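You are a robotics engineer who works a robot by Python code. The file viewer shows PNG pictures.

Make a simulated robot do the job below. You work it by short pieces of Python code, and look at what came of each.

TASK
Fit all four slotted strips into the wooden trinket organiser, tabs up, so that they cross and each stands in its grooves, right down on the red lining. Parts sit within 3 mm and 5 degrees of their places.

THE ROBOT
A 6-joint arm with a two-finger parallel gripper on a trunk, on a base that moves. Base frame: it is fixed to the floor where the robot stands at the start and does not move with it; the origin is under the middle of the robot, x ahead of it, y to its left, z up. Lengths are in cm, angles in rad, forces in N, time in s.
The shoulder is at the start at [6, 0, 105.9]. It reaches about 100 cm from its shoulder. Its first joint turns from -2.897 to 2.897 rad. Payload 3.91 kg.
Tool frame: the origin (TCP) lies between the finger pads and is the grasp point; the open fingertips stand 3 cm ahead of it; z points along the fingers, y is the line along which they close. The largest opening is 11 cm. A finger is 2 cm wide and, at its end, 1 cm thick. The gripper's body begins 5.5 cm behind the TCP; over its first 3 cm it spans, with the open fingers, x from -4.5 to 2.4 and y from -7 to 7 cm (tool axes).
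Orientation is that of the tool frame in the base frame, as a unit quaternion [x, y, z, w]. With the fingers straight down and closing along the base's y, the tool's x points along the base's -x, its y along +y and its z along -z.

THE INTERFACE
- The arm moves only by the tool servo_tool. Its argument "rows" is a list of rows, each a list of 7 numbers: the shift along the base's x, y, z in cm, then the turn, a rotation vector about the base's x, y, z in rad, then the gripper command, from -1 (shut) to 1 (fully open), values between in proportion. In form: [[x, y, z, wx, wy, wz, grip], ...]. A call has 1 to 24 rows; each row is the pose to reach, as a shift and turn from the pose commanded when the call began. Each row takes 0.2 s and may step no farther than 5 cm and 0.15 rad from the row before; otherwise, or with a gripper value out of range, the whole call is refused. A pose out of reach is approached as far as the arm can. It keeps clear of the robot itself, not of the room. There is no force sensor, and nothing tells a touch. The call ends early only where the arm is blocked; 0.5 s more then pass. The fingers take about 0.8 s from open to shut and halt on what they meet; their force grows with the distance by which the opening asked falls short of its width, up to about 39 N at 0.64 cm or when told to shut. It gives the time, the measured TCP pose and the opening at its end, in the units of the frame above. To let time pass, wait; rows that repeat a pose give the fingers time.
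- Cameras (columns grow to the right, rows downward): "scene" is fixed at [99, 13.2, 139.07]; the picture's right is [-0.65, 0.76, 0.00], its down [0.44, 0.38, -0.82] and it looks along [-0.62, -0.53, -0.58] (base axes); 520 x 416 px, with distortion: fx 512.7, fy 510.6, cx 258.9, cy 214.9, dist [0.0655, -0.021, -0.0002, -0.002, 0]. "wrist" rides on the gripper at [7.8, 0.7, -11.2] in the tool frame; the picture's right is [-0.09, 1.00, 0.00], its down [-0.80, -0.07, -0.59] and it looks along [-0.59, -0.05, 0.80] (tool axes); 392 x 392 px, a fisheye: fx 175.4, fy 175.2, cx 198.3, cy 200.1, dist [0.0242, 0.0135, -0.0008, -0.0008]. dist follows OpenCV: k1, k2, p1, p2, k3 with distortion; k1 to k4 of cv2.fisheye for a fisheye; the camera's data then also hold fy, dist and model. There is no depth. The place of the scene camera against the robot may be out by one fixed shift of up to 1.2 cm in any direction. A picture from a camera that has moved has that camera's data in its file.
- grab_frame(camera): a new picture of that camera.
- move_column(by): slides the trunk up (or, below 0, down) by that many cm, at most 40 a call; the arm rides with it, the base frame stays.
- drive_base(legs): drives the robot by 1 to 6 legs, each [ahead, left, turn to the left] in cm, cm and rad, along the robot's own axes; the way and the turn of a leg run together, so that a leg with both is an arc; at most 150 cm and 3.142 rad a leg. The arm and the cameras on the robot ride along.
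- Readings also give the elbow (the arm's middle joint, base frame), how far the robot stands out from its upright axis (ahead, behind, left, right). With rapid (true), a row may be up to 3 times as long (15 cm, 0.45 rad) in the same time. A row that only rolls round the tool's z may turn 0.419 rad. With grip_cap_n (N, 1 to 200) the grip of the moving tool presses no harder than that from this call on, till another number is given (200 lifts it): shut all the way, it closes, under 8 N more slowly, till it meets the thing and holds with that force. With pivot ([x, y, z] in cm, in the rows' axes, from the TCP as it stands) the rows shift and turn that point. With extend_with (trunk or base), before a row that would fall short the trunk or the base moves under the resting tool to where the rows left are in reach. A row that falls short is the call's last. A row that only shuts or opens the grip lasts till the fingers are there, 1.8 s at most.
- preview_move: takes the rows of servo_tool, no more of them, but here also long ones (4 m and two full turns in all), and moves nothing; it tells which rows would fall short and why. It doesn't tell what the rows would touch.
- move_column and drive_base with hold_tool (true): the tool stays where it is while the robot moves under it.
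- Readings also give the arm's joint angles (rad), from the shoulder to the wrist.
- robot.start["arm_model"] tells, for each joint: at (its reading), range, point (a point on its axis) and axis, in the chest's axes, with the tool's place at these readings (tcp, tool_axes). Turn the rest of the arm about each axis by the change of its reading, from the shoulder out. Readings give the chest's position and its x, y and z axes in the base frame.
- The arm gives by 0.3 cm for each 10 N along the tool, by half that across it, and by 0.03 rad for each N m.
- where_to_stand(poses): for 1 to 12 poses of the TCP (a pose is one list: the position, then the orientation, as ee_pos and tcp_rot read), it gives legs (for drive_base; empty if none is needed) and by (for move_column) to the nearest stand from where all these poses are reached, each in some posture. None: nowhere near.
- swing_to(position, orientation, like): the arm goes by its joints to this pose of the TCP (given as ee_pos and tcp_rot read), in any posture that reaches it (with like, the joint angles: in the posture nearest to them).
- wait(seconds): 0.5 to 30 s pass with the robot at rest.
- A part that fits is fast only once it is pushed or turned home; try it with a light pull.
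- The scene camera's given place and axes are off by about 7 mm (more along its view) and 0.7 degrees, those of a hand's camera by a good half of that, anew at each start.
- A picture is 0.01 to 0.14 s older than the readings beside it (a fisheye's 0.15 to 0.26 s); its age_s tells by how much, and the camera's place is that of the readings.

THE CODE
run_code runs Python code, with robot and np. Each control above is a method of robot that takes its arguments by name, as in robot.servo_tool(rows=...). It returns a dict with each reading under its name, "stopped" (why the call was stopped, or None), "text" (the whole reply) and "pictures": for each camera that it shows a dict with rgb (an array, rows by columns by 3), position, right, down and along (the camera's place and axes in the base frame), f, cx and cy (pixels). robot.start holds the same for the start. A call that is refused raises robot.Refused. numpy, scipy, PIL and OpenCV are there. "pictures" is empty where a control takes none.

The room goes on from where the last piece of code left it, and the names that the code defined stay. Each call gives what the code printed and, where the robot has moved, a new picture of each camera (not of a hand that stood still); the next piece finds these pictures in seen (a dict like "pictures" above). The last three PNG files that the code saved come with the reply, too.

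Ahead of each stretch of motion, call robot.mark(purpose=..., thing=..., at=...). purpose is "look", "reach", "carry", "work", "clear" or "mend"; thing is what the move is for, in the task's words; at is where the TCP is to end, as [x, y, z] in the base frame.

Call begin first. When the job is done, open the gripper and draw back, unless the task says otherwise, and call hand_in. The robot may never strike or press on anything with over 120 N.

Request:
begin()

```text
The code runs in /workdir/runs/start0.
t: 0.0
ee_pos: [17.16, -30.89, 111.01]
tcp_rot: [0.0, 1.0, 0.001, 0.0]
opening: 11.01
joint angles: [1.025, 0.124, 0.0, 1.813, 0.0, 1.204, -1.025]
elbow: [6.34, -0.2, 149.07]
trunk travel left (down, up): [-47.4, 6.6]
robot x, y, heading: [-0.11, 0.07, -0.0]
stands out: [28.0, 28.0, 28.0, 38.0]
chest position: [-0.05, -0.02, 105.82]
chest axes: [[1.0, 0.0, 0.0002], [0.0, 1.0, 0.0007], [-0.0002, -0.0007, 1.0]]
at 0 s; pictures: scene, wrist
```

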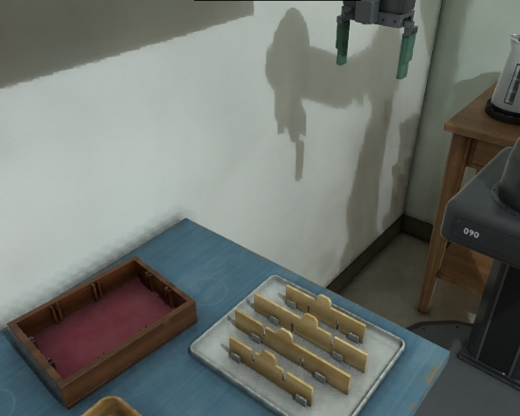

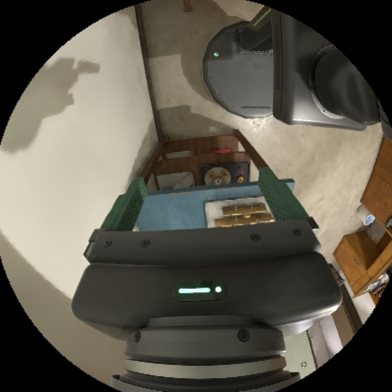

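```python
import numpy as np, cv2, os, json
from PIL import Image
s=robot.start
for k,v in s.items():
    if k!='pictures': print(k, v)
for c,p in s['pictures'].items():
    print(c,{k:(v if k!='rgb' else v.shape) for k,v in p.items()})
im=s['pictures']['scene']['rgb']
Image.fromarray(im).resize((1560,1248),Image.LANCZOS).save('a.png')
Image.fromarray(im[255:416,180:420]).resize((1440,966),Image.BICUBIC).save('b.png')
Image.fromarray(im[240:416,0:220]).resize((1320,1056),Image.BICUBIC).save('c.png')
print(os.listdir('.'))
```

```text
stopped None
text t: 0.0
ee_pos: [17.16, -30.89, 111.01]
tcp_rot: [0.0, 1.0, 0.001, 0.0]
opening: 11.01
joint angles: [1.025, 0.124, 0.0, 1.813, 0.0, 1.204, -1.025]
elbow: [6.34, -0.2, 149.07]
trunk travel left (down, up): [-47.4, 6.6]
robot x, y, heading: [-0.11, 0.07, -0.0]
stands out: [28.0, 28.0, 28.0, 38.0]
chest position: [-0.05, -0.02, 105.82]
chest axes: [[1.0, 0.0, 0.0002], [0.0, 1.0, 0.0007], [-0.0002, -0.0007, 1.0]]
t 0.0
ee_pos [17.16, -30.89, 111.01]
tcp_rot [0.0, 1.0, 0.001, 0.0]
opening 11.01
joint angles [1.025, 0.124, 0.0, 1.813, 0.0, 1.204, -1.025]
elbow [6.34, -0.2, 149.07]
trunk travel left (down, up) [-47.4, 6.6]
robot x, y, heading [-0.11, 0.07, -0.0]
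stands out [28.0, 28.0, 28.0, 38.0]
chest position [-0.05, -0.02, 105.82]
chest axes [[1.0, 0.0, 0.0002], [0.0, 1.0, 0.0007], [-0.0002, -0.0007, 1.0]]
arm_model {'at': [1.02381, 0.12479, 0.0, 1.81287, 0.0, 1.2041, -1.02381], 'range': [[-2.86234, 2.86234], [-1.46608, 2.05949], [0.0, 0.0], [0.03491, 2.6529], [-2.86234, 2.86234], [-2.00713, 2.00713], [-3.00197, 3.00197]], 'point': [[6.02, 0.06, -17.99], [6.02, 0.07, 0.01], [6.86, -1.29, 12.81], [6.23, -0.23, 43.3], [10.89, -7.89, 34.5], [17.22, -30.8, 25.74], [17.21, -30.8, 18.74]], 'axis': [[-0.0002, -0.0007, -1.0], [0.8541, 0.5202, -0.0005], [0.0, 0.0, 0.0], [0.8541, 0.5202, -0.0005], [0.4855, -0.7975, -0.3582], [0.8541, 0.5202, -0.0006], [-0.0003, -0.0007, -1.0]], 'slides': [False, False, False, False, False, False, False], 'tcp': [17.21, -30.81, 5.24], 'tool_axes': [[-1.0, -0.0001, 0.0003], [-0.0001, 1.0, -0.0007], [-0.0003, -0.0007, -1.0]]}
scene {'position': array([ 99.  ,  13.2 , 139.07]), 'right': array([-0.6513,  0.7588,  0.    ]), 'down': array([ 0.4376,  0.3756, -0.817 ]), 'along': array([-0.6199, -0.5321, -0.5767]), 'f': 512.7, 'cx': 258.9, 'cy': 214.9, 'fy': 510.6, 'dist': array([ 0.0655, -0.021 , -0.0002, -0.002 ,  0.    ]), 'model': 'radial', 'age_s': 0.106, 'rgb': (416, 520, 3)}
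wrist {'position': array([  9.4 , -30.13, 122.22]), 'right': array([ 0.088 ,  0.9961, -0.    ]), 'down': array([ 0.8007, -0.0707,  0.5948]), 'along': array([ 0.5925, -0.0524, -0.8039]), 'f': 175.4, 'cx': 198.3, 'cy': 200.1, 'fy': 175.2, 'dist': array([ 0.0242,  0.0135, -0.0008, -0.0008]), 'model': 'fisheye', 'age_s': 0.218, 'rgb': (392, 392, 3)}
['now.json', '.link', '.new', 'a.png', '.mark', 'c.png', '.shown', 'printed.txt', 'pics', 'b.png']
at 0 s; pictures: a.png, b.png, c.png
```

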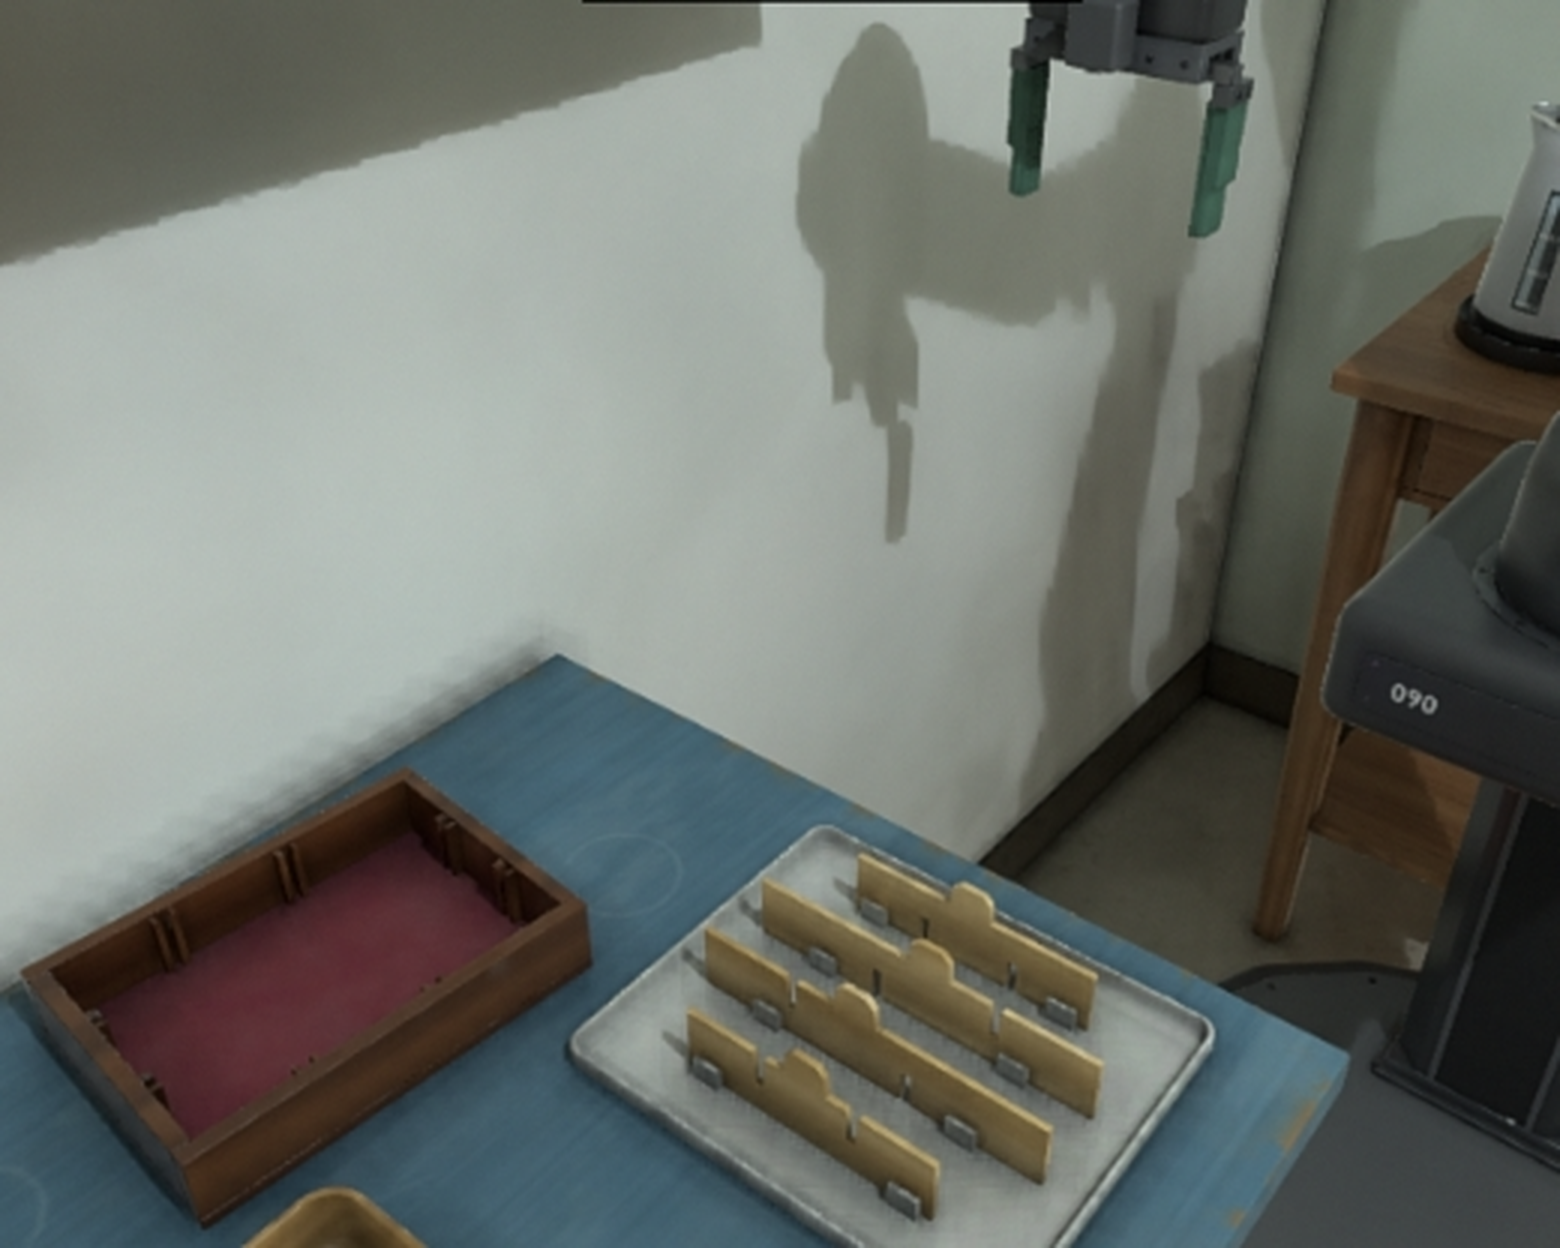

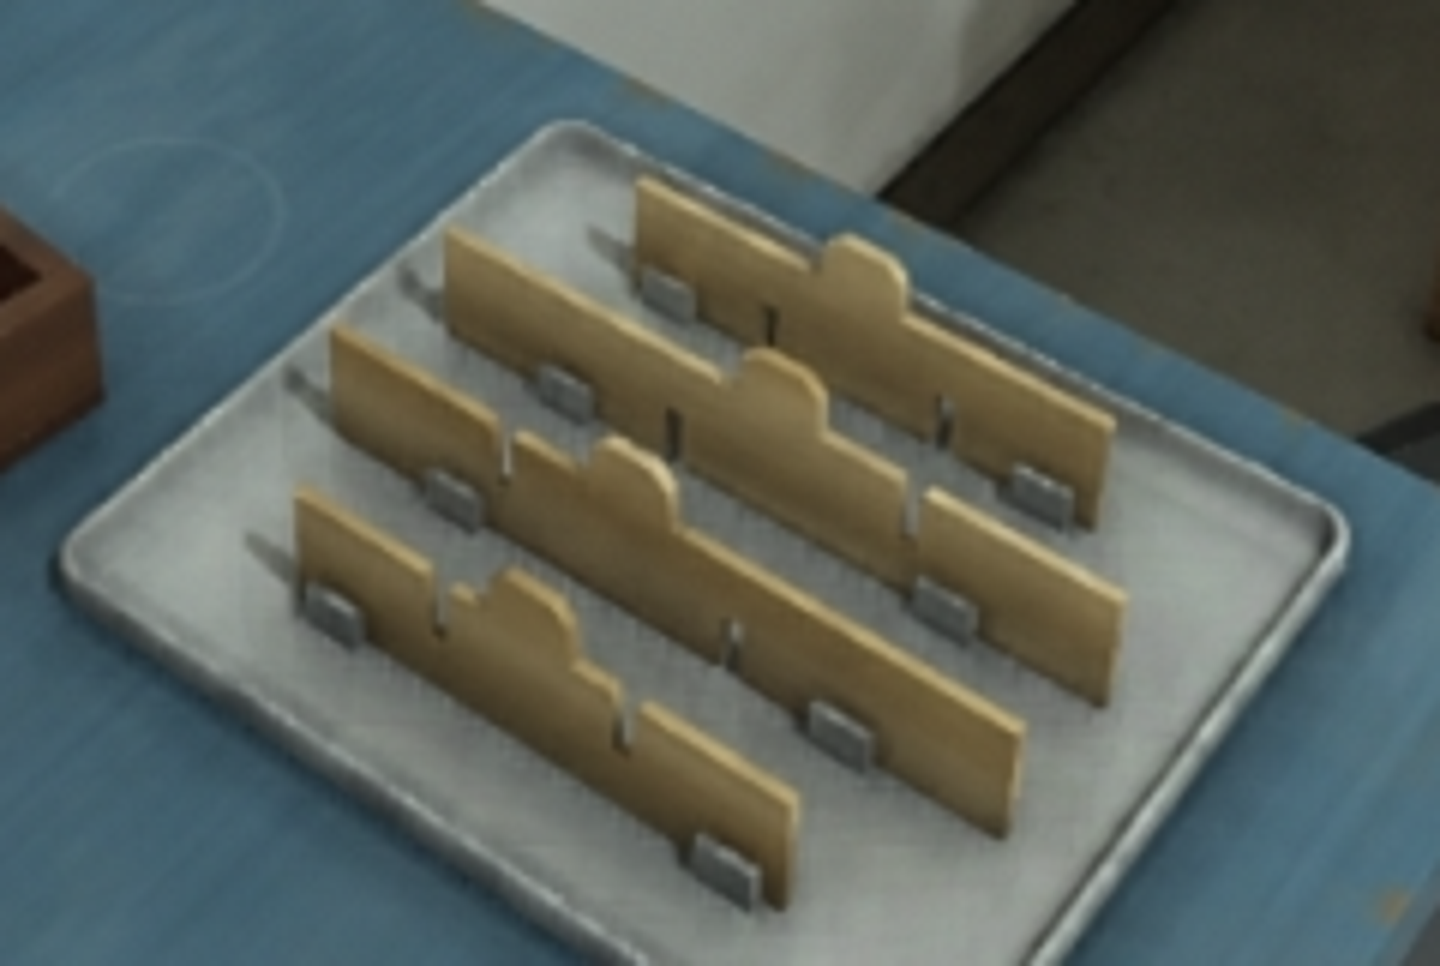

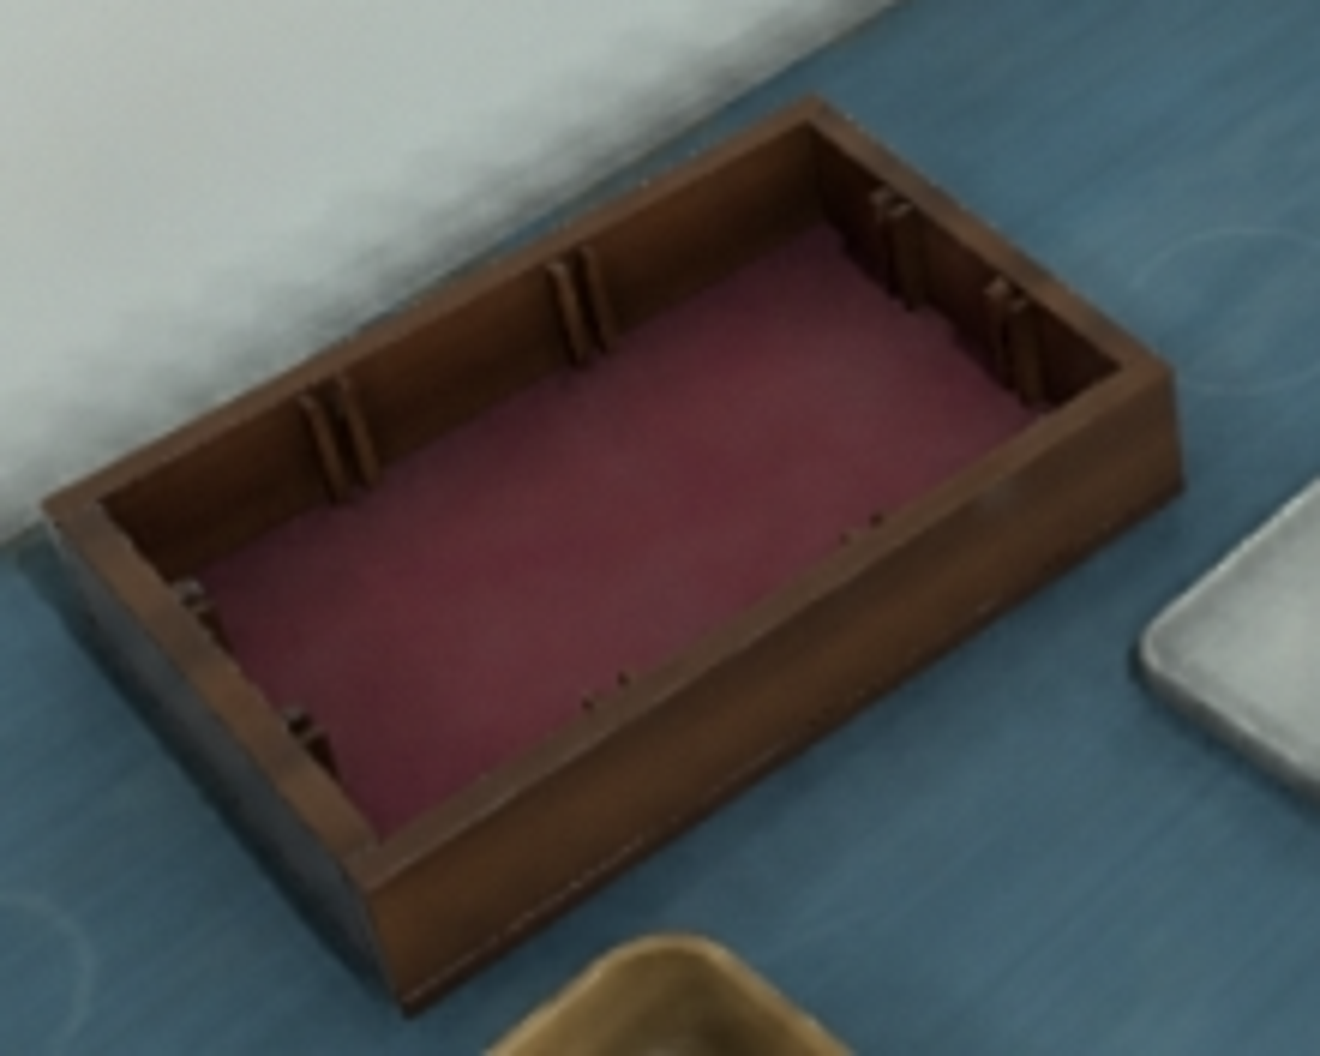

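```python
from scipy.spatial.transform import Rotation as Rot
from scipy.optimize import least_squares
def camR(p): 
    R=np.array([p['right'],p['down'],p['along']],float).T
    u,_,vt=np.linalg.svd(R); return u@vt
def Kmat(p): return np.array([[p['f'],0,p['cx']],[0,p['fy'],p['cy']],[0,0,1.]])
def proj_c(p,Pc):
    Pc=np.atleast_2d(Pc)
    d=p['dist']
    if p['model']=='fisheye':
        r=np.hypot(Pc[:,0],Pc[:,1]); th=np.arctan2(r,Pc[:,2])
        td=th*(1+d[0]*th**2+d[1]*th**4+d[2]*th**6+d[3]*th**8)
        s=td/np.maximum(r,1e-9)
        return np.c_[p['f']*Pc[:,0]*s+p['cx'],p['fy']*Pc[:,1]*s+p['cy']]
    x=Pc[:,0]/Pc[:,2]; y=Pc[:,1]/Pc[:,2]; r2=x*x+y*y
    k=1+d[0]*r2+d[1]*r2**2+d[4]*r2**3
    xd=x*k+2*d[2]*x*y+d[3]*(r2+2*x*x); yd=y*k+d[2]*(r2+2*y*y)+2*d[3]*x*y
    return np.c_[p['f']*xd+p['cx'],p['fy']*yd+p['cy']]
def proj(p,P):
    return proj_c(p,(np.atleast_2d(P)-p['position'])@camR(p))
def ray_c(p,uv):
    uv=np.atleast_2d(np.array(uv,float))
    if p['model']=='fisheye':
        d=p['dist']
        x=(uv[:,0]-p['cx'])/p['f']; y=(uv[:,1]-p['cy'])/p['fy']; td=np.hypot(x,y); th=td.copy()
        for i in range(20):
            f=th*(1+d[0]*th**2+d[1]*th**4+d[2]*th**6+d[3]*th**8)-td
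            th-=f/(1+3*d[0]*th**2+5*d[1]*th**4+7*d[2]*th**6+9*d[3]*th**8)
        s=np.sin(th)/np.maximum(td,1e-9)
        return np.c_[x*s,y*s,np.cos(th)]
    n=cv2.undistortPoints(uv.reshape(-1,1,2),Kmat(p),np.array(p['dist'])).reshape(-1,2)
    v=np.c_[n,np.ones(len(n))]; return v/np.linalg.norm(v,axis=1)[:,None]
def ray(p,uv): return ray_c(p,uv)@camR(p).T
def onz(p,uv,z):
    r=ray(p,uv); return p['position']+r*((z-p['position'][2])/r[:,2])[:,None]
def tri(obs):
    A=np.zeros((3,3)); b=np.zeros(3)
    for p,uv in obs:
        r=ray(p,uv)[0]; M=np.eye(3)-np.outer(r,r); A+=M; b+=M@p['position']
    X=np.linalg.solve(A,b); return X,[np.round(proj(p,X)[0]-uv,1) for p,uv in obs]
def crop(p,x0,y0,x1,y1,k,name,gain=1.0,gamma=1.0):
    im=p['rgb'][y0:y1,x0:x1].astype(np.float32)
    im=np.clip(((im/255*gain)**gamma)*255,0,255).astype(np.uint8)
    out=cv2.resize(im,None,fx=k,fy=k,interpolation=cv2.INTER_CUBIC)
    Image.fromarray(out).save(name); return out
def c2p(X,Y,x0,y0,k): return [(X+.5)/k-.5+x0,(Y+.5)/k-.5+y0]
np.set_printoptions(precision=3,suppress=True,linewidth=150)
S0=s['pictures']['scene']; W0=s['pictures']['wrist']
crop(W0,120,150,310,245,8,'a.png')
Image.fromarray(W0['rgb']).resize((1176,1176),Image.BICUBIC).save('b.png')
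```

```text
at 0 s; pictures: a.png, b.png
```

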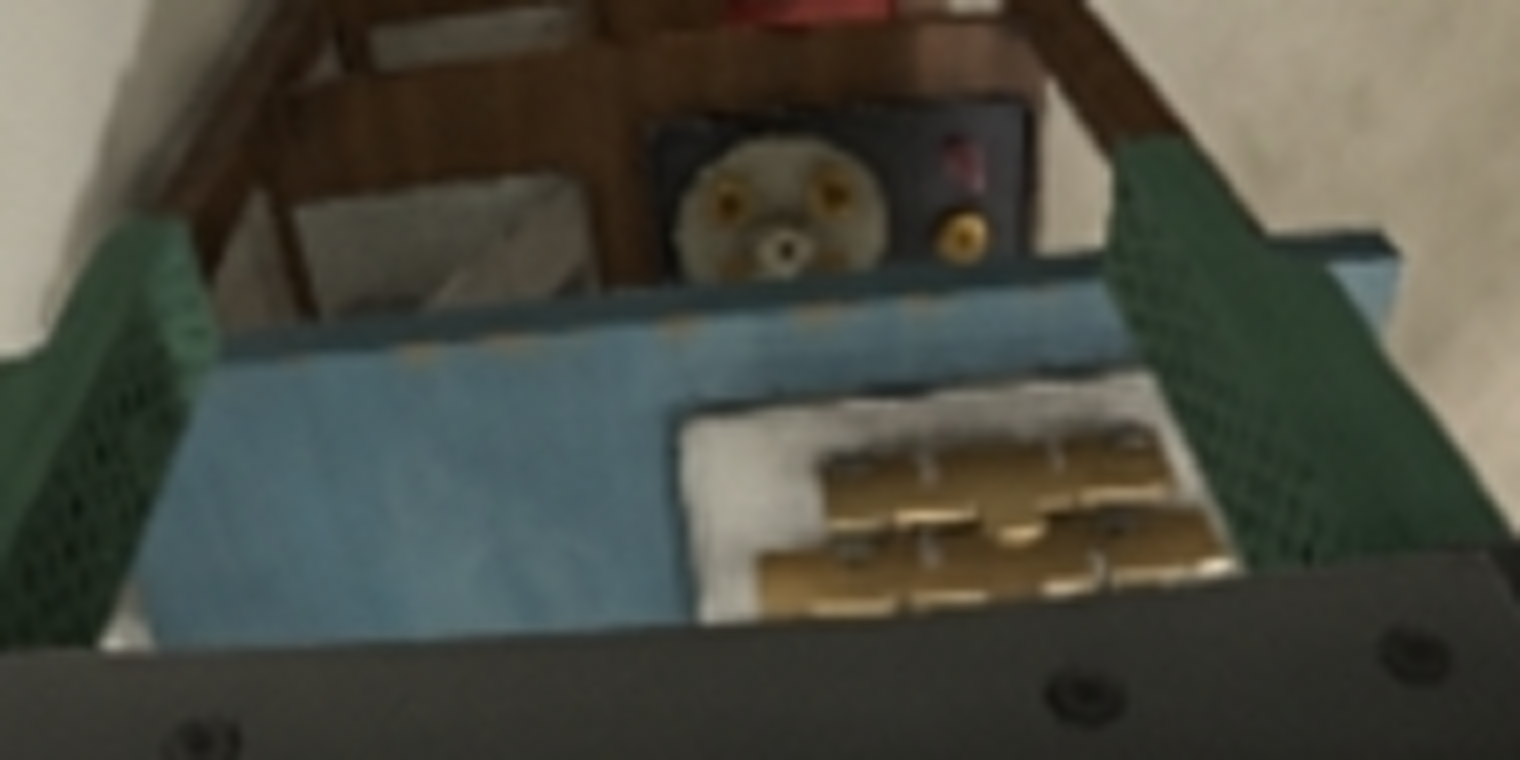

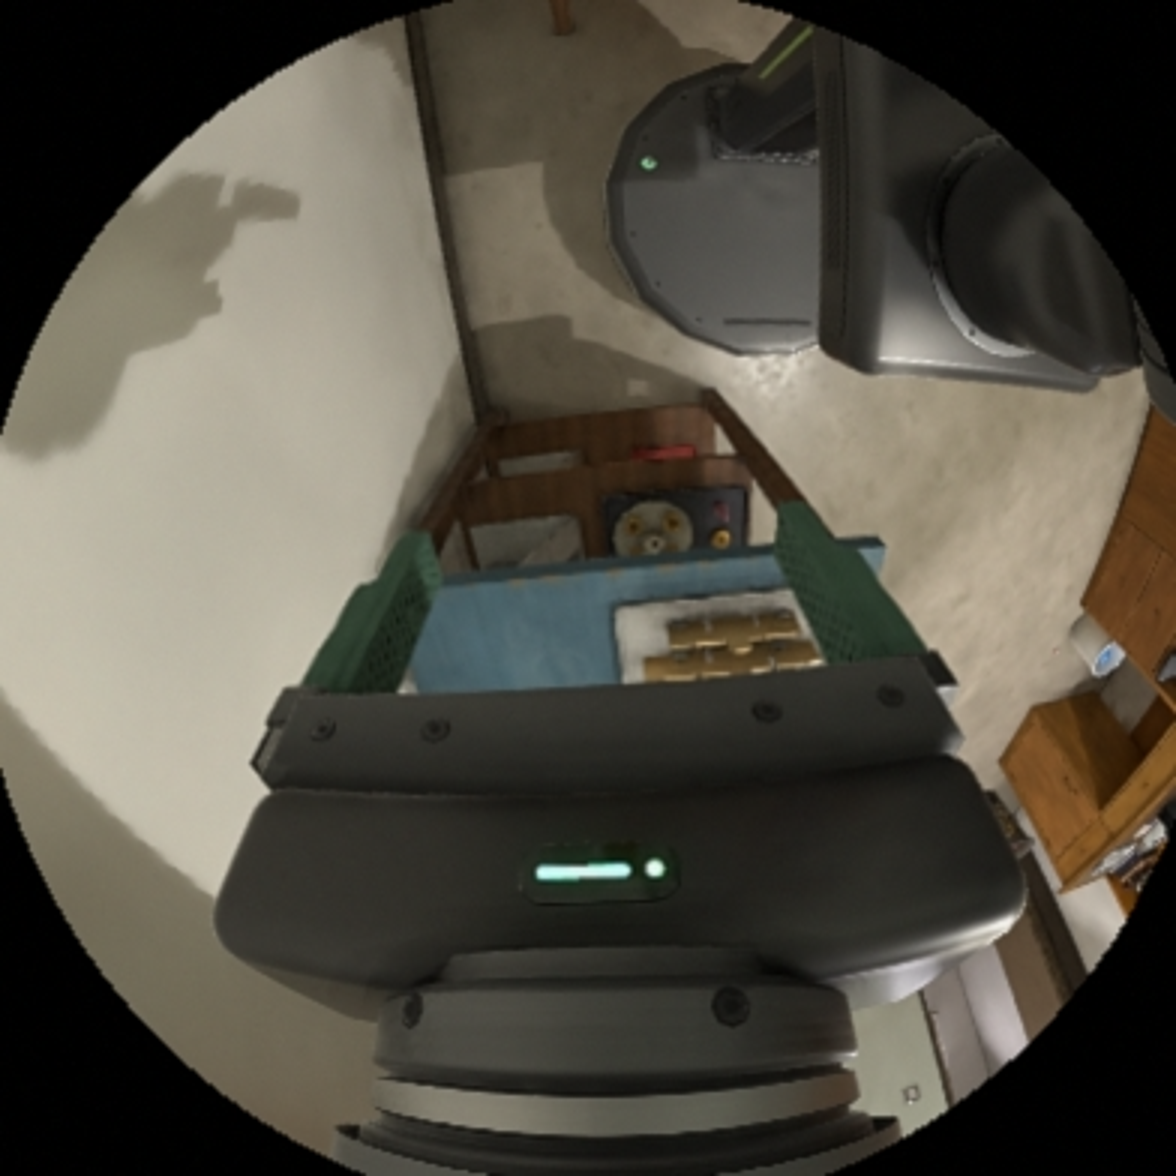

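```python
w=lambda X,Y:c2p(X,Y,120,150,8)
sa=lambda X,Y:c2p(X,Y,0,0,3)
sb=lambda X,Y:c2p(X,Y,180,255,6)
sc=lambda X,Y:c2p(X,Y,0,240,6)
for n,a,b in [('table',sa(1348,1057),w(1398,258)),('tray',sb(565,122),w(682,418)),('S1a',sb(640,178),w(828,527)),('S1b',sb(1113,421),w(1172,490)),('tab1',sb(865,246),w(1020,536))]:
    print(n,tri([(S0,a),(W0,b)]))
print(proj(S0,[[17.16,-30.89-6,108],[17.16,-30.89+6,108]]),sa(1024,190),sa(1204,232))
```

```text
table (array([39.258,  0.502, 74.973]), [array([-2.4, -0. ]), array([ 1. , -0.3])])
tray (array([ 44.07 , -30.765,  76.126]), [array([-1.6, -0.8]), array([ 0.8, -0.5])])
S1a (array([ 47.564, -25.184,  79.612]), [array([-1.4, -0.6]), array([ 0.7, -0.4])])
S1b (array([ 46.989, -10.48 ,  79.68 ]), [array([-2.7, -0.5]), array([ 1.1, -0.5])])
tab1 (array([ 47.311, -17.716,  81.433]), [array([-0.7, -0.2]), array([ 0.3, -0.2])])
[[341.637  57.111]
 [400.635  71.629]] [341.0, 63.0] [401.0, 77.0]
at 0 s; pictures: none, as the robot has not moved
```

```python
zt=79.6
for n,a,b in [('S1',(640,178),(1113,421)),('S2',(449,228),(1125,597)),('S3',(335,327),(1022,722)),('S4',(299,486),(798,795))]:
    P=onz(S0,[sb(*a),sb(*b)],zt); print(n,P.ravel(),np.linalg.norm(P[1]-P[0]),P.mean(0),np.degrees(np.arctan2(*(P[1]-P[0])[[1,0]])))
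for z in [79.5,80,80.5]:
    P=onz(S0,[sc(44,503),sc(815,93),sc(1172,370),sc(370,890)],z); print(z,P, [np.linalg.norm(P[i]-P[i-1]) for i in range(4)])
print(onz(S0,[sc(408,1018),sc(1184,488)],75))
print('inner',onz(S0,[sc(102,502),sc(812,122),sc(1118,368),sc(380,842)],80))
print('table',onz(S0,[sa(558,654),sa(1348,1057),sa(1235,1245),sa(0,995),sa(340,1190)],75))
```

```text
S1 [ 47.509 -24.918  79.6    46.735 -10.15   79.6  ] 14.788206826705217 [ 47.122 -17.534  79.6  ] 93.00271297783644
S2 [ 52.515 -27.671  79.6    51.446  -7.004  79.6  ] 20.69472872300841 [ 51.98  -17.338  79.6  ] 92.9634127269697
S3 [ 57.308 -27.504  79.6    56.149  -6.933  79.6  ] 20.60373665465996 [ 56.729 -17.218  79.6  ] 93.22670803637648
S4 [ 61.908 -24.463  79.6    61.141  -9.691  79.6  ] 14.792519526781849 [ 61.525 -17.077  79.6  ] 92.97242871715085
79.5 [[ 81.894 -52.132  79.5  ]
 [ 59.052 -50.44   79.5  ]
 [ 60.211 -33.754  79.5  ]
 [ 83.044 -35.511  79.5  ]] [np.float64(16.66085090465492), np.float64(22.905284341987546), np.float64(16.72557306445155), np.float64(22.900744055074888)]
80 [[ 82.038 -51.584  80.   ]
 [ 59.387 -49.906  80.   ]
 [ 60.536 -33.36   80.   ]
 [ 83.178 -35.102  80.   ]] [np.float64(16.521008274936502), np.float64(22.71302914354882), np.float64(16.58518719014861), np.float64(22.70852696547379)]
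80.5 [[ 82.182 -51.036  80.5  ]
 [ 59.722 -49.371  80.5  ]
 [ 60.862 -32.966  80.5  ]
 [ 83.312 -34.693  80.5  ]] [np.float64(16.381165645218054), np.float64(22.520773945110125), np.float64(16.44480131584567), np.float64(22.516309875872704)]
[[ 83.187 -35.412  75.   ]
 [ 60.241 -33.691  75.   ]]
inner [[ 81.103 -50.515  80.   ]
 [ 60.287 -48.9    80.   ]
 [ 61.419 -34.515  80.   ]
 [ 82.339 -36.066  80.   ]]
table [[ 41.147 -57.167  75.   ]
 [ 39.038   0.79   75.   ]
 [ 52.876   1.428  75.   ]
 [ 82.184 -56.312  75.   ]
 [ 77.935 -32.312  75.   ]]
at 0 s; pictures: none, as the robot has not moved
```

```python
def onplane(p,uv,P0,n):
    r=ray(p,uv); t=((P0-p['position'])@n)/(r@n); return p['position']+r*t[:,None]
strips={'S1':((640,178),(1113,421),[(770,308),(945,397),(820,275),(908,315),(865,246),(638,275),(1095,530)]),
'S2':((449,228),(1125,597),[(675,410),(912,535),(730,385),(828,432),(783,360),(447,320),(1106,708)]),
'S3':((335,327),(1022,722),[(507,478),(735,622),(585,475),(678,528),(635,452),(333,420),(1005,838)]),
'S4':((299,486),(798,795),[(442,632),(626,742),(485,605),(578,662),(535,582),(298,582),(785,910)])}
for n,(a,b,pts) in strips.items():
    P=onz(S0,[sb(*a),sb(*b)],zt); c=P.mean(0); u=(P[1]-P[0]); u/=np.linalg.norm(u); nn=np.array([u[1],-u[0],0])
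    Q=onplane(S0,[sb(*q) for q in pts],c+0.15*nn,nn)
    print(n,[(round((q-c)@u,2),round(q[2],2)) for q in Q])
P=onz(S0,[sc(44,503),sc(815,93),sc(1172,370),sc(370,890)],79.6); bc=P.mean(0); ux=(P[0]-P[1]+P[3]-P[2]); ux/=np.linalg.norm(ux); uy=np.array([-ux[1],ux[0],0])
print(bc,ux)
for n,pts in [('far',[(308,400),(345,380),(557,267),(590,252)]),('near',[(588,703),(624,680),(846,538),(877,519)]),('x-',[(882,196),(903,208),(997,287),(1019,301)]),('x+',[(190,584),(202,600),(297,712),(312,735)])]:
    for z in (79.6,79.0):
        Q=onz(S0,[sc(*q) for q in pts],z); print(n,z,[(round((q-bc)@ux,2),round((q-bc)@uy,2)) for q in Q])
crop(S0,0,245,210,416,7,'a.png',gain=2.2,gamma=0.8)
def quat_down(yaw): # yaw = direction of tool x in base
    x=np.array([np.cos(yaw),np.sin(yaw),0]); z=np.array([0,0,-1.]); return Rot.from_matrix(np.c_[x,np.cross(z,x),z])
poses=[]
for pos,yaw in [([47,-17.5,82],93),([61.5,-17,82],93),([74,-43,82],86),([74,-43,92],86),([70.5,-45,82],176),([70.5,-45,92],176)]:
    poses.append(list(pos)+list(quat_down(np.radians(yaw)).as_quat()))
print(robot.where_to_stand(poses=poses)['text'])
```

```text
S1 [(np.float64(-2.81), np.float64(77.44)), (np.float64(2.75), np.float64(77.55)), (np.float64(-1.34), np.float64(79.6)), (np.float64(1.4), np.float64(79.79)), (np.float64(-0.07), np.float64(81.44)), (np.float64(-7.23), np.float64(76.03)), (np.float64(7.46), np.float64(75.65))]
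S2 [(np.float64(-2.6), np.float64(77.62)), (np.float64(4.67), np.float64(77.88)), (np.float64(-0.96), np.float64(79.64)), (np.float64(2.02), np.float64(79.87)), (np.float64(0.55), np.float64(81.52)), (np.float64(-10.32), np.float64(76.18)), (np.float64(10.42), np.float64(75.66))]
S3 [(np.float64(-4.47), np.float64(77.85)), (np.float64(2.6), np.float64(77.47)), (np.float64(-2.03), np.float64(79.63)), (np.float64(0.8), np.float64(79.65)), (np.float64(-0.56), np.float64(81.45)), (np.float64(-10.36), np.float64(76.14)), (np.float64(10.38), np.float64(75.52))]
S4 [(np.float64(-2.73), np.float64(77.69)), (np.float64(2.8), np.float64(77.91)), (np.float64(-1.41), np.float64(79.67)), (np.float64(1.36), np.float64(79.7)), (np.float64(0.07), np.float64(81.58)), (np.float64(-7.44), np.float64(76.1)), (np.float64(7.42), np.float64(75.53))]
[ 71.097 -42.865  79.6  ] [ 0.997 -0.075  0.   ]
far 79.6 [(np.float64(5.17), np.float64(-7.02)), (np.float64(4.15), np.float64(-7.02)), (np.float64(-2.04), np.float64(-6.98)), (np.float64(-3.01), np.float64(-6.88))]
far 79.0 [(np.float64(4.99), np.float64(-7.68)), (np.float64(3.95), np.float64(-7.68)), (np.float64(-2.3), np.float64(-7.64)), (np.float64(-3.27), np.float64(-7.53))]
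near 79.6 [(np.float64(5.3), np.float64(7.14)), (np.float64(4.34), np.float64(7.14)), (np.float64(-1.93), np.float64(7.14)), (np.float64(-2.85), np.float64(7.16))]
near 79.0 [(np.float64(5.11), np.float64(6.62)), (np.float64(4.15), np.float64(6.63)), (np.float64(-2.19), np.float64(6.63)), (np.float64(-3.11), np.float64(6.65))]
x- 79.6 [(np.float64(-10.09), np.float64(-3.06)), (np.float64(-10.21), np.float64(-2.2)), (np.float64(-10.12), np.float64(2.37)), (np.float64(-10.21), np.float64(3.26))]
x- 79.0 [(np.float64(-10.43), np.float64(-3.67)), (np.float64(-10.55), np.float64(-2.81)), (np.float64(-10.46), np.float64(1.81)), (np.float64(-10.55), np.float64(2.71))]
x+ 79.6 [(np.float64(10.16), np.float64(-3.12)), (np.float64(10.18), np.float64(-2.42)), (np.float64(10.19), np.float64(2.47)), (np.float64(10.26), np.float64(3.36))]
x+ 79.0 [(np.float64(10.02), np.float64(-3.74)), (np.float64(10.05), np.float64(-3.03)), (np.float64(10.05), np.float64(1.91)), (np.float64(10.13), np.float64(2.81))]
legs: [[7.5, -22.5, 0.0]]
by: 0.0
at 0 s; pictures: scene, wrist, a.png
```

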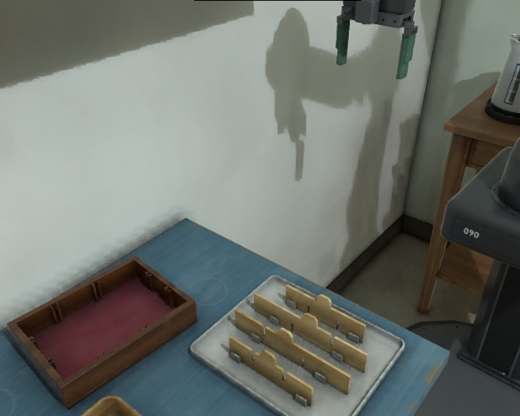

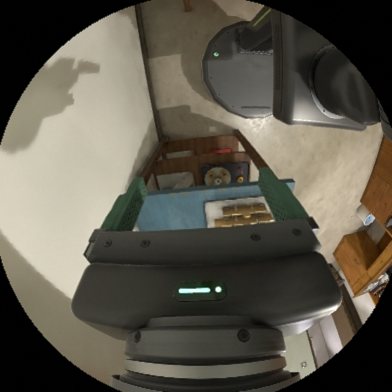

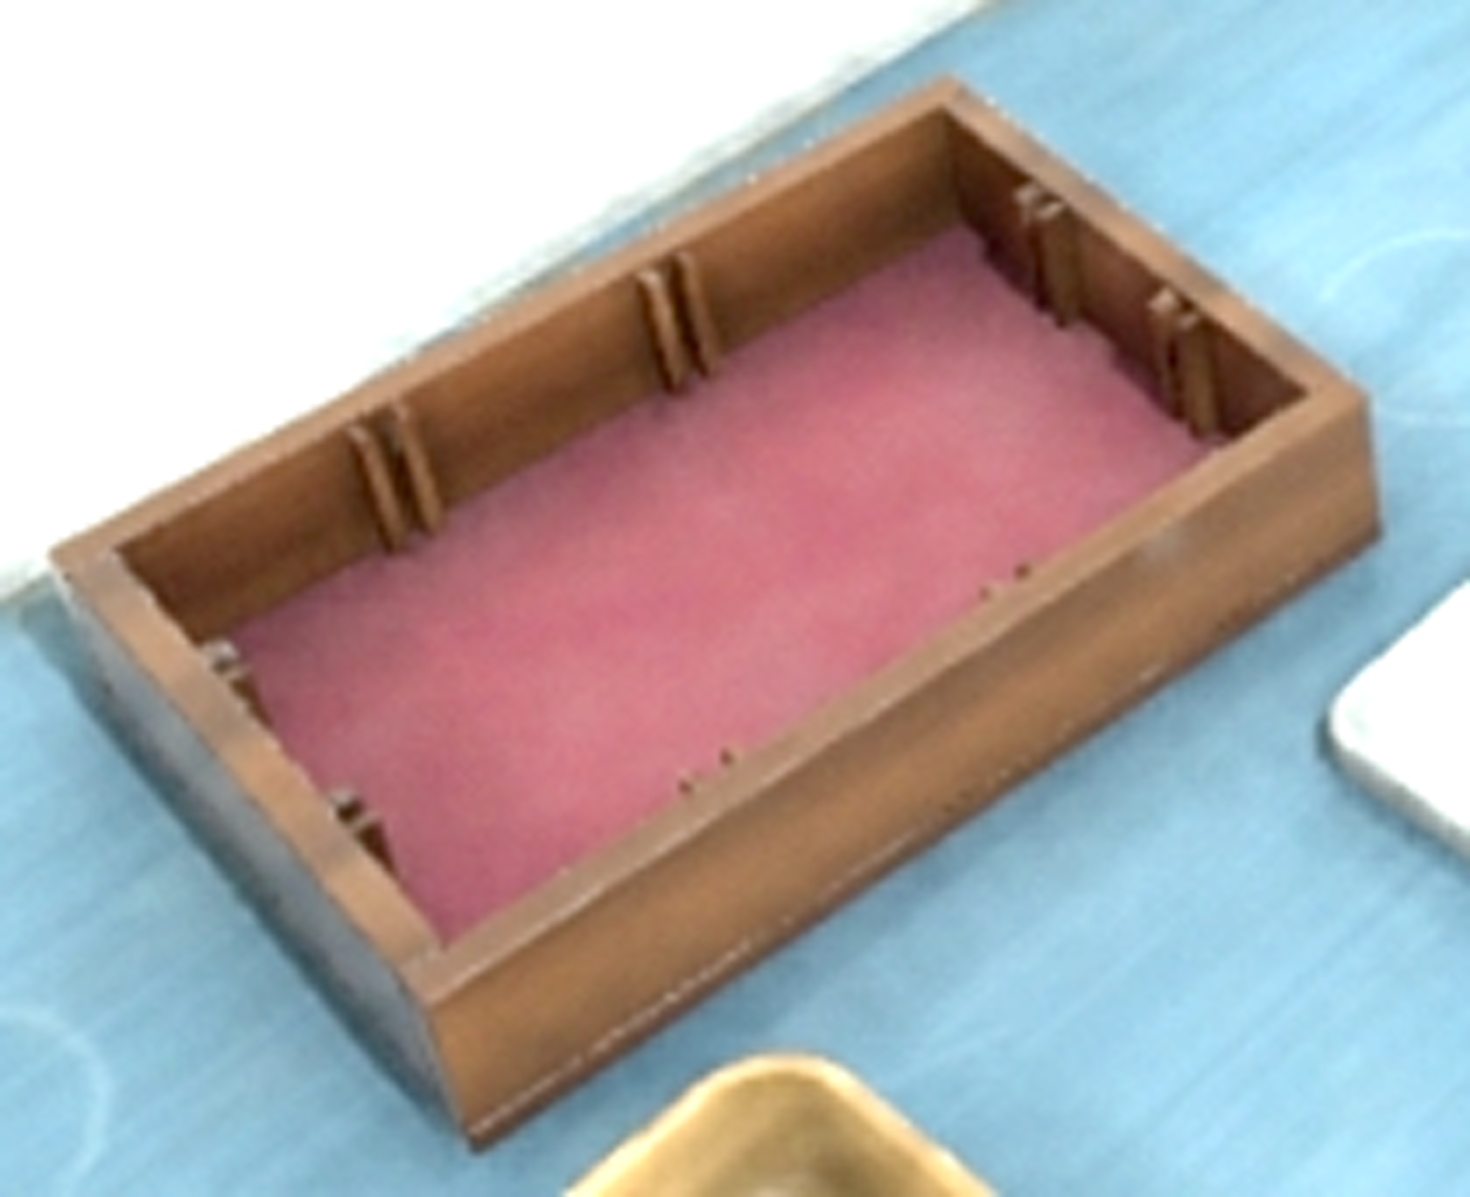

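```python
print('wall foot',onz(S0,[sa(1205,695),sa(1040,862)],0))
wb=lambda X,Y:c2p(X,Y,0,0,3)
print('wall foot w',onz(W0,[wb(487,415),wb(450,230),wb(425,50)],0))
print('legs w',onz(W0,[wb(708,392),wb(485,428)],0))
print('base edge',onz(W0,[wb(760,353),wb(608,200)],10))
r=robot.preview_move(rows=[[58.5,-12.3,-29,0,0,np.radians(86-180),0]])
print(r['text'])
```

```text
wall foot [[-82.36  -58.294   0.   ]
 [-35.518 -57.166   0.   ]]
wall foot w [[ 42.013 -59.118  -0.   ]
 [ -2.299 -60.588   0.   ]
 [-44.834 -60.767  -0.   ]]
legs w [[ 40.879  -6.512   0.   ]
 [ 45.214 -60.182   0.   ]]
base edge [[ 29.817   3.017  10.   ]
 [ -3.118 -26.699  10.   ]]
would fall short: row 1 (row 1: joint 3 at its end (1 is at the shoulder); short by 3.5 cm and 0.087 rad; no clear posture reaches the last pose from here; it does with the base 7.1 cm ahead and -7.1 to the left; it does with the tool turned by [-0.035, -0.524, 0.0] rad about the base axes; with extend_with the robot looks for a place from which the rows are in reach)
at 0 s; pictures: scene, wrist
```

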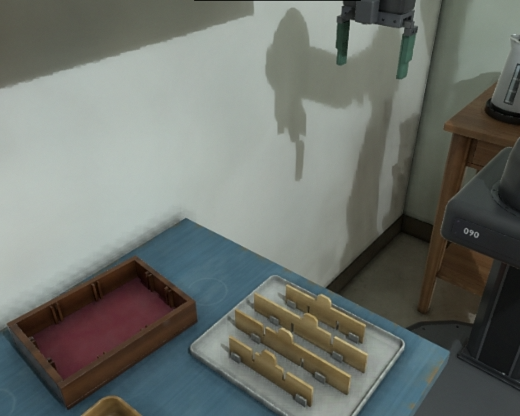

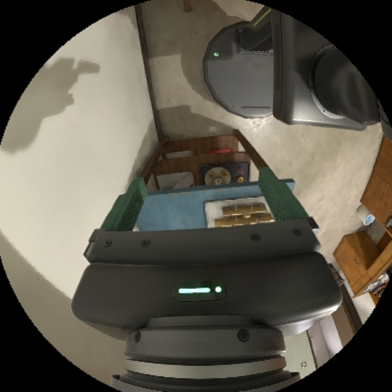

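```python
LOG=[]
def show(r):
    print({k:r[k] for k in ('t','ee_pos','tcp_rot','opening','joint angles','stopped','robot x, y, heading','chest position') if k in r})
robot.mark(purpose='reach',thing='slotted strips and trinket organiser',at=[23.2,-42.9,111])
r=robot.drive_base(legs=[[6,-12,0]])
print(r['text']); print(r['pictures'].keys())
```

```text
t: 4.5
ee_pos: [19.72, -35.99, 111.04]
tcp_rot: [0.0, 1.0, 0.001, 0.0]
opening: 11.01
joint angles: [1.025, 0.126, 0.0, 1.813, 0.0, 1.204, -1.025]
elbow: [8.84, -5.52, 149.11]
trunk travel left (down, up): [-47.4, 6.6]
robot x, y, heading: [2.56, -5.27, 0.005]
stands out: [28.0, 28.0, 28.0, 38.0]
chest position: [2.53, -5.13, 105.91]
chest axes: [[1.0, 0.0, 0.0001], [0.0, 1.0, 0.0007], [-0.0001, -0.0007, 1.0]]
stopped in leg 1: the robot was blocked (the scanner: something stands in an arm's way); the commanded pose is now the measured one
dict_keys([])
at 4 s; pictures: scene, wrist
```

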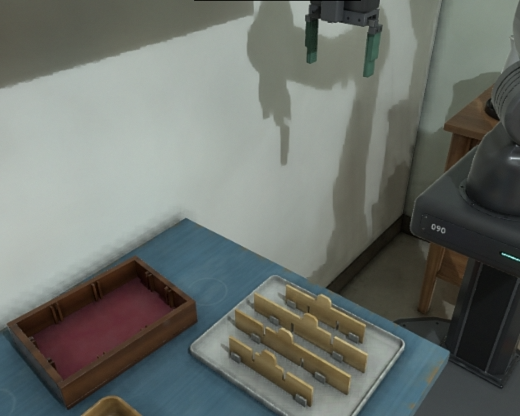

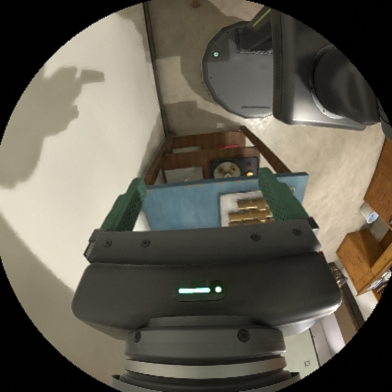

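```python
S1p=seen['scene']; W1=seen['wrist']
n=np.array([0,1.,0]); P0=np.array([0,-57.5,0])
print('shadow band',onplane(S0,[sa(760,45),sa(760,5),sa(400,150),sa(0,265)],P0,n))
sh=onplane(S0,[sa(897,540),sa(905,405),sa(878,24)],P0,n); print('hand shadow',sh)
print('dir',(sh[0]-[17.16,-24.9,108])/np.linalg.norm(sh[0]-[17.16,-24.9,108]))
sh2=onplane(S1p,[[285.5,164]],P0,n); print(sh2,(sh2[0]-[19.72,-30,108])/np.linalg.norm(sh2[0]-[19.72,-30,108]))
Image.fromarray(W1['rgb']).resize((1176,1176),Image.BICUBIC).save('a.png')
Image.fromarray(S1p['rgb']).resize((1560,1248),Image.BICUBIC).save('b.png')
print({k:v for k,v in W1.items() if k!='rgb'})
```

```text
shadow band [[ 18.387 -57.5   112.353]
 [ 18.355 -57.5   114.823]
 [ 48.112 -57.5   112.421]
 [ 70.412 -57.5   112.348]]
hand shadow [[ -0.232 -57.5    65.371]
 [ -0.357 -57.5    79.041]
 [  5.519 -57.5   111.351]]
dir [-0.308 -0.578 -0.756]
[[  6.011 -57.5    73.018]] [-0.294 -0.591 -0.751]
{'position': array([ 11.78, -35.2 , 122.29]), 'right': array([0.089, 0.996, 0.003]), 'down': array([ 0.8  , -0.073,  0.595]), 'along': array([ 0.593, -0.051, -0.804]), 'f': 175.4, 'cx': 198.3, 'cy': 200.1, 'fy': 175.2, 'dist': array([ 0.024,  0.013, -0.001, -0.001]), 'model': 'fisheye', 'age_s': 0.226}
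at 4 s; pictures: a.png, b.png
```

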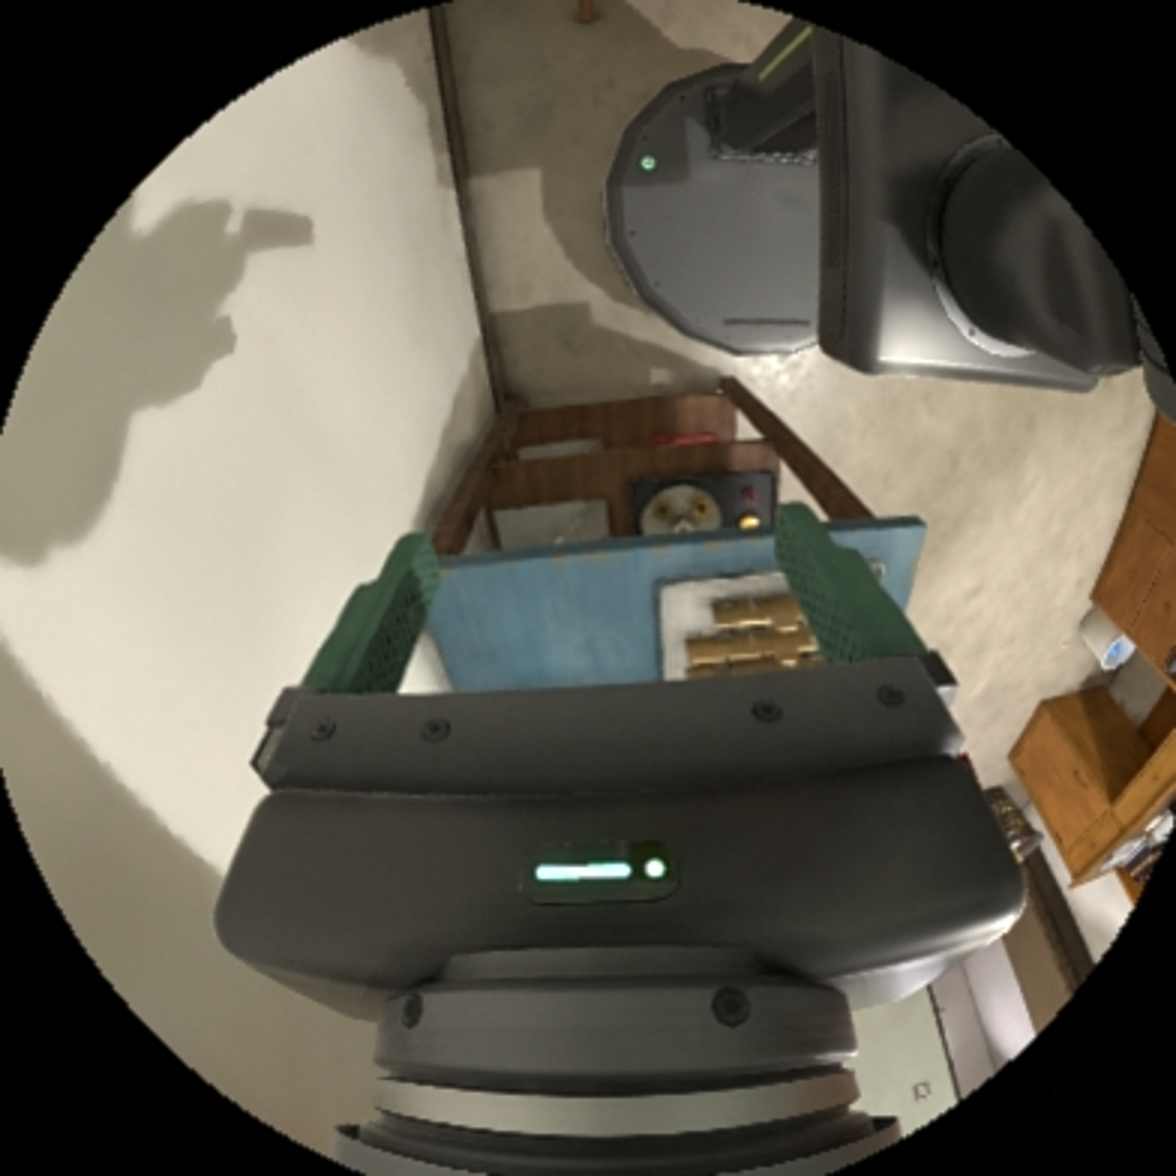

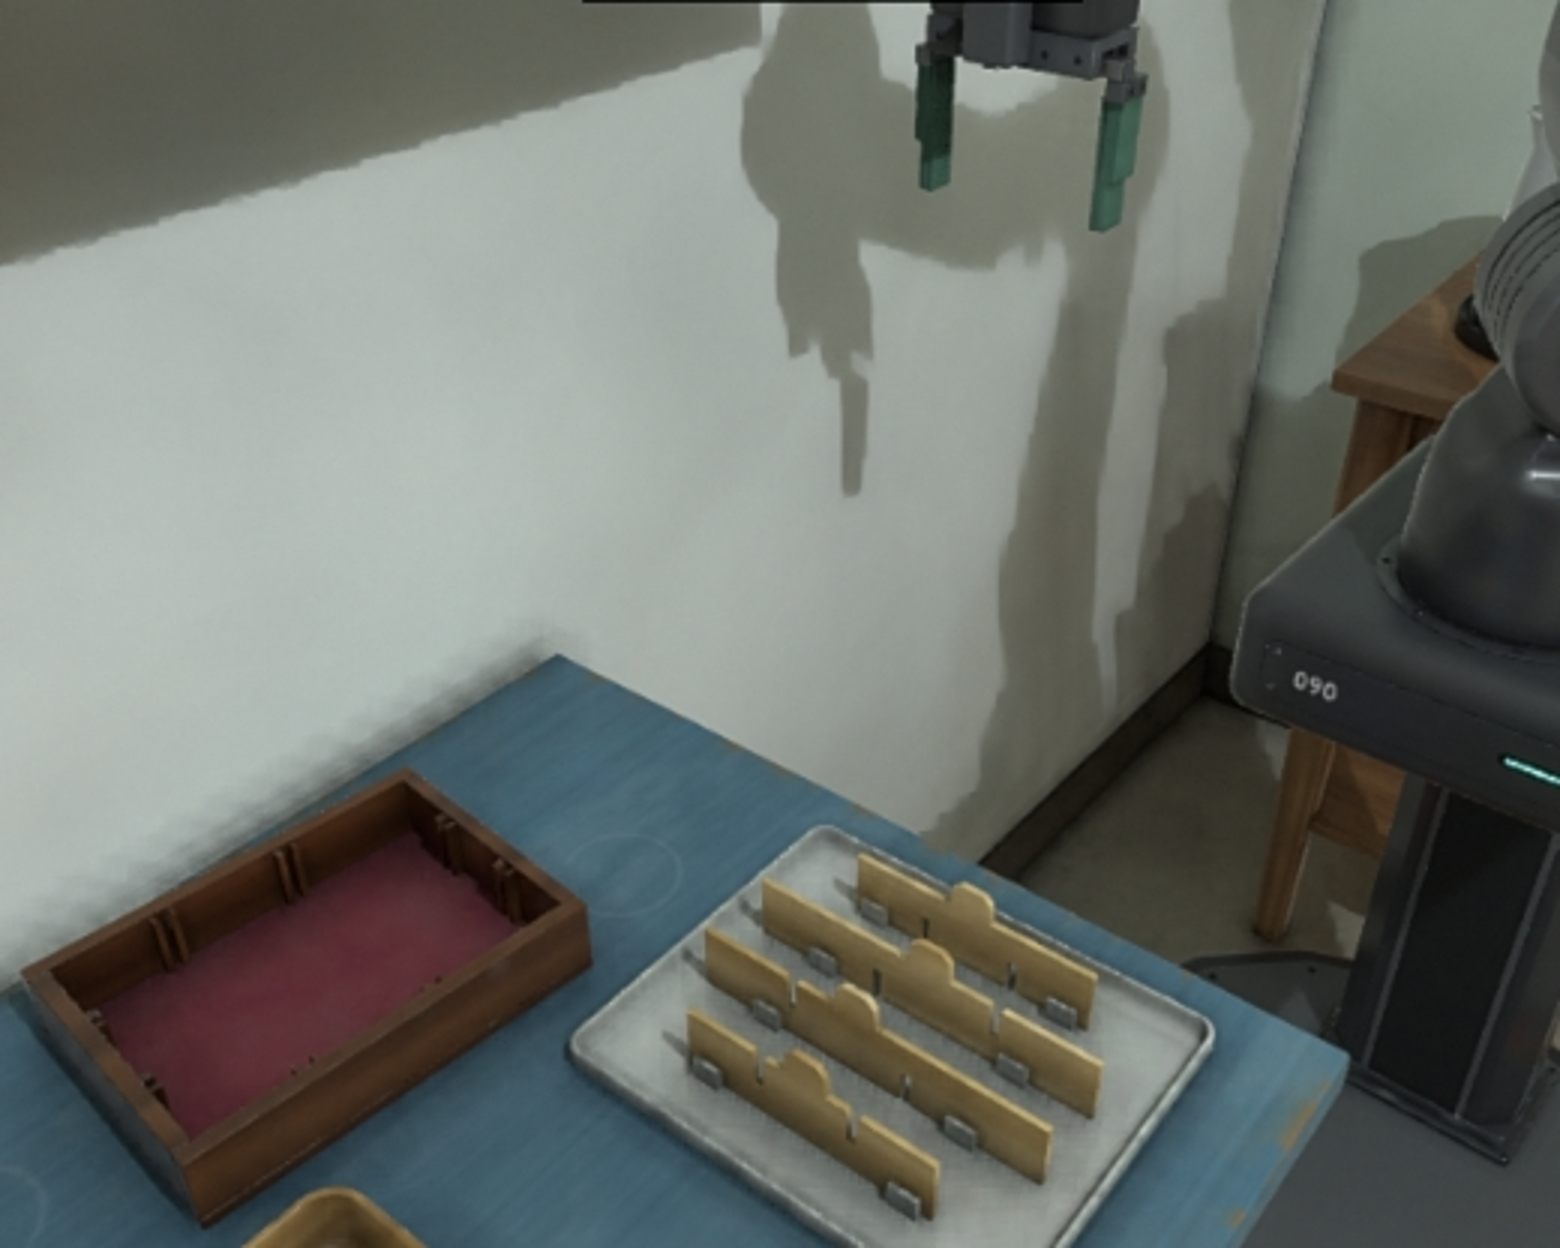

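```python
CMD={'p':np.array(r['ee_pos'],float),'R':Rot.from_quat(r['tcp_rot'])}
def g_of(op): return float(np.clip(op/11*2-1,-1,1))
def row_of(p,R,g): return list(map(float,np.r_[np.array(p)-CMD['p'],(R*CMD['R'].inv()).as_rotvec(),g]))
def yawof(R): 
    x=R.as_matrix()[:,0]; return np.degrees(np.arctan2(x[1],x[0]))
qd=lambda d:quat_down(np.radians(d))
for pos,yaw in [([75.8,-43.3,82],86),([75.8,-43.3,90],86),([71.5,-45.7,82],175.7),([71.5,-45.7,90],175.7),([47,-17.5,82],93),([52,-17,82],273)]:
    print(pos,yaw,robot.preview_move(rows=[row_of([30,-22,100],qd(180),0),row_of(pos,qd(yaw),0)])['text'])
print(onplane(S0,[[0,0],[100,0],[200,0],[253,0]],P0,n))
```

```text
[75.8, -43.3, 82] 86 every row is in reach
[75.8, -43.3, 90] 86 every row is in reach
[71.5, -45.7, 82] 175.7 every row is in reach
[71.5, -45.7, 90] 175.7 every row is in reach
[47, -17.5, 82] 93 every row is in reach
[52, -17, 82] 273 every row is in reach
[[ 67.012 -57.5   122.955]
 [ 52.587 -57.5   120.693]
 [ 32.497 -57.5   117.428]
 [ 18.352 -57.5   115.066]]
at 4 s; pictures: scene, wrist
```

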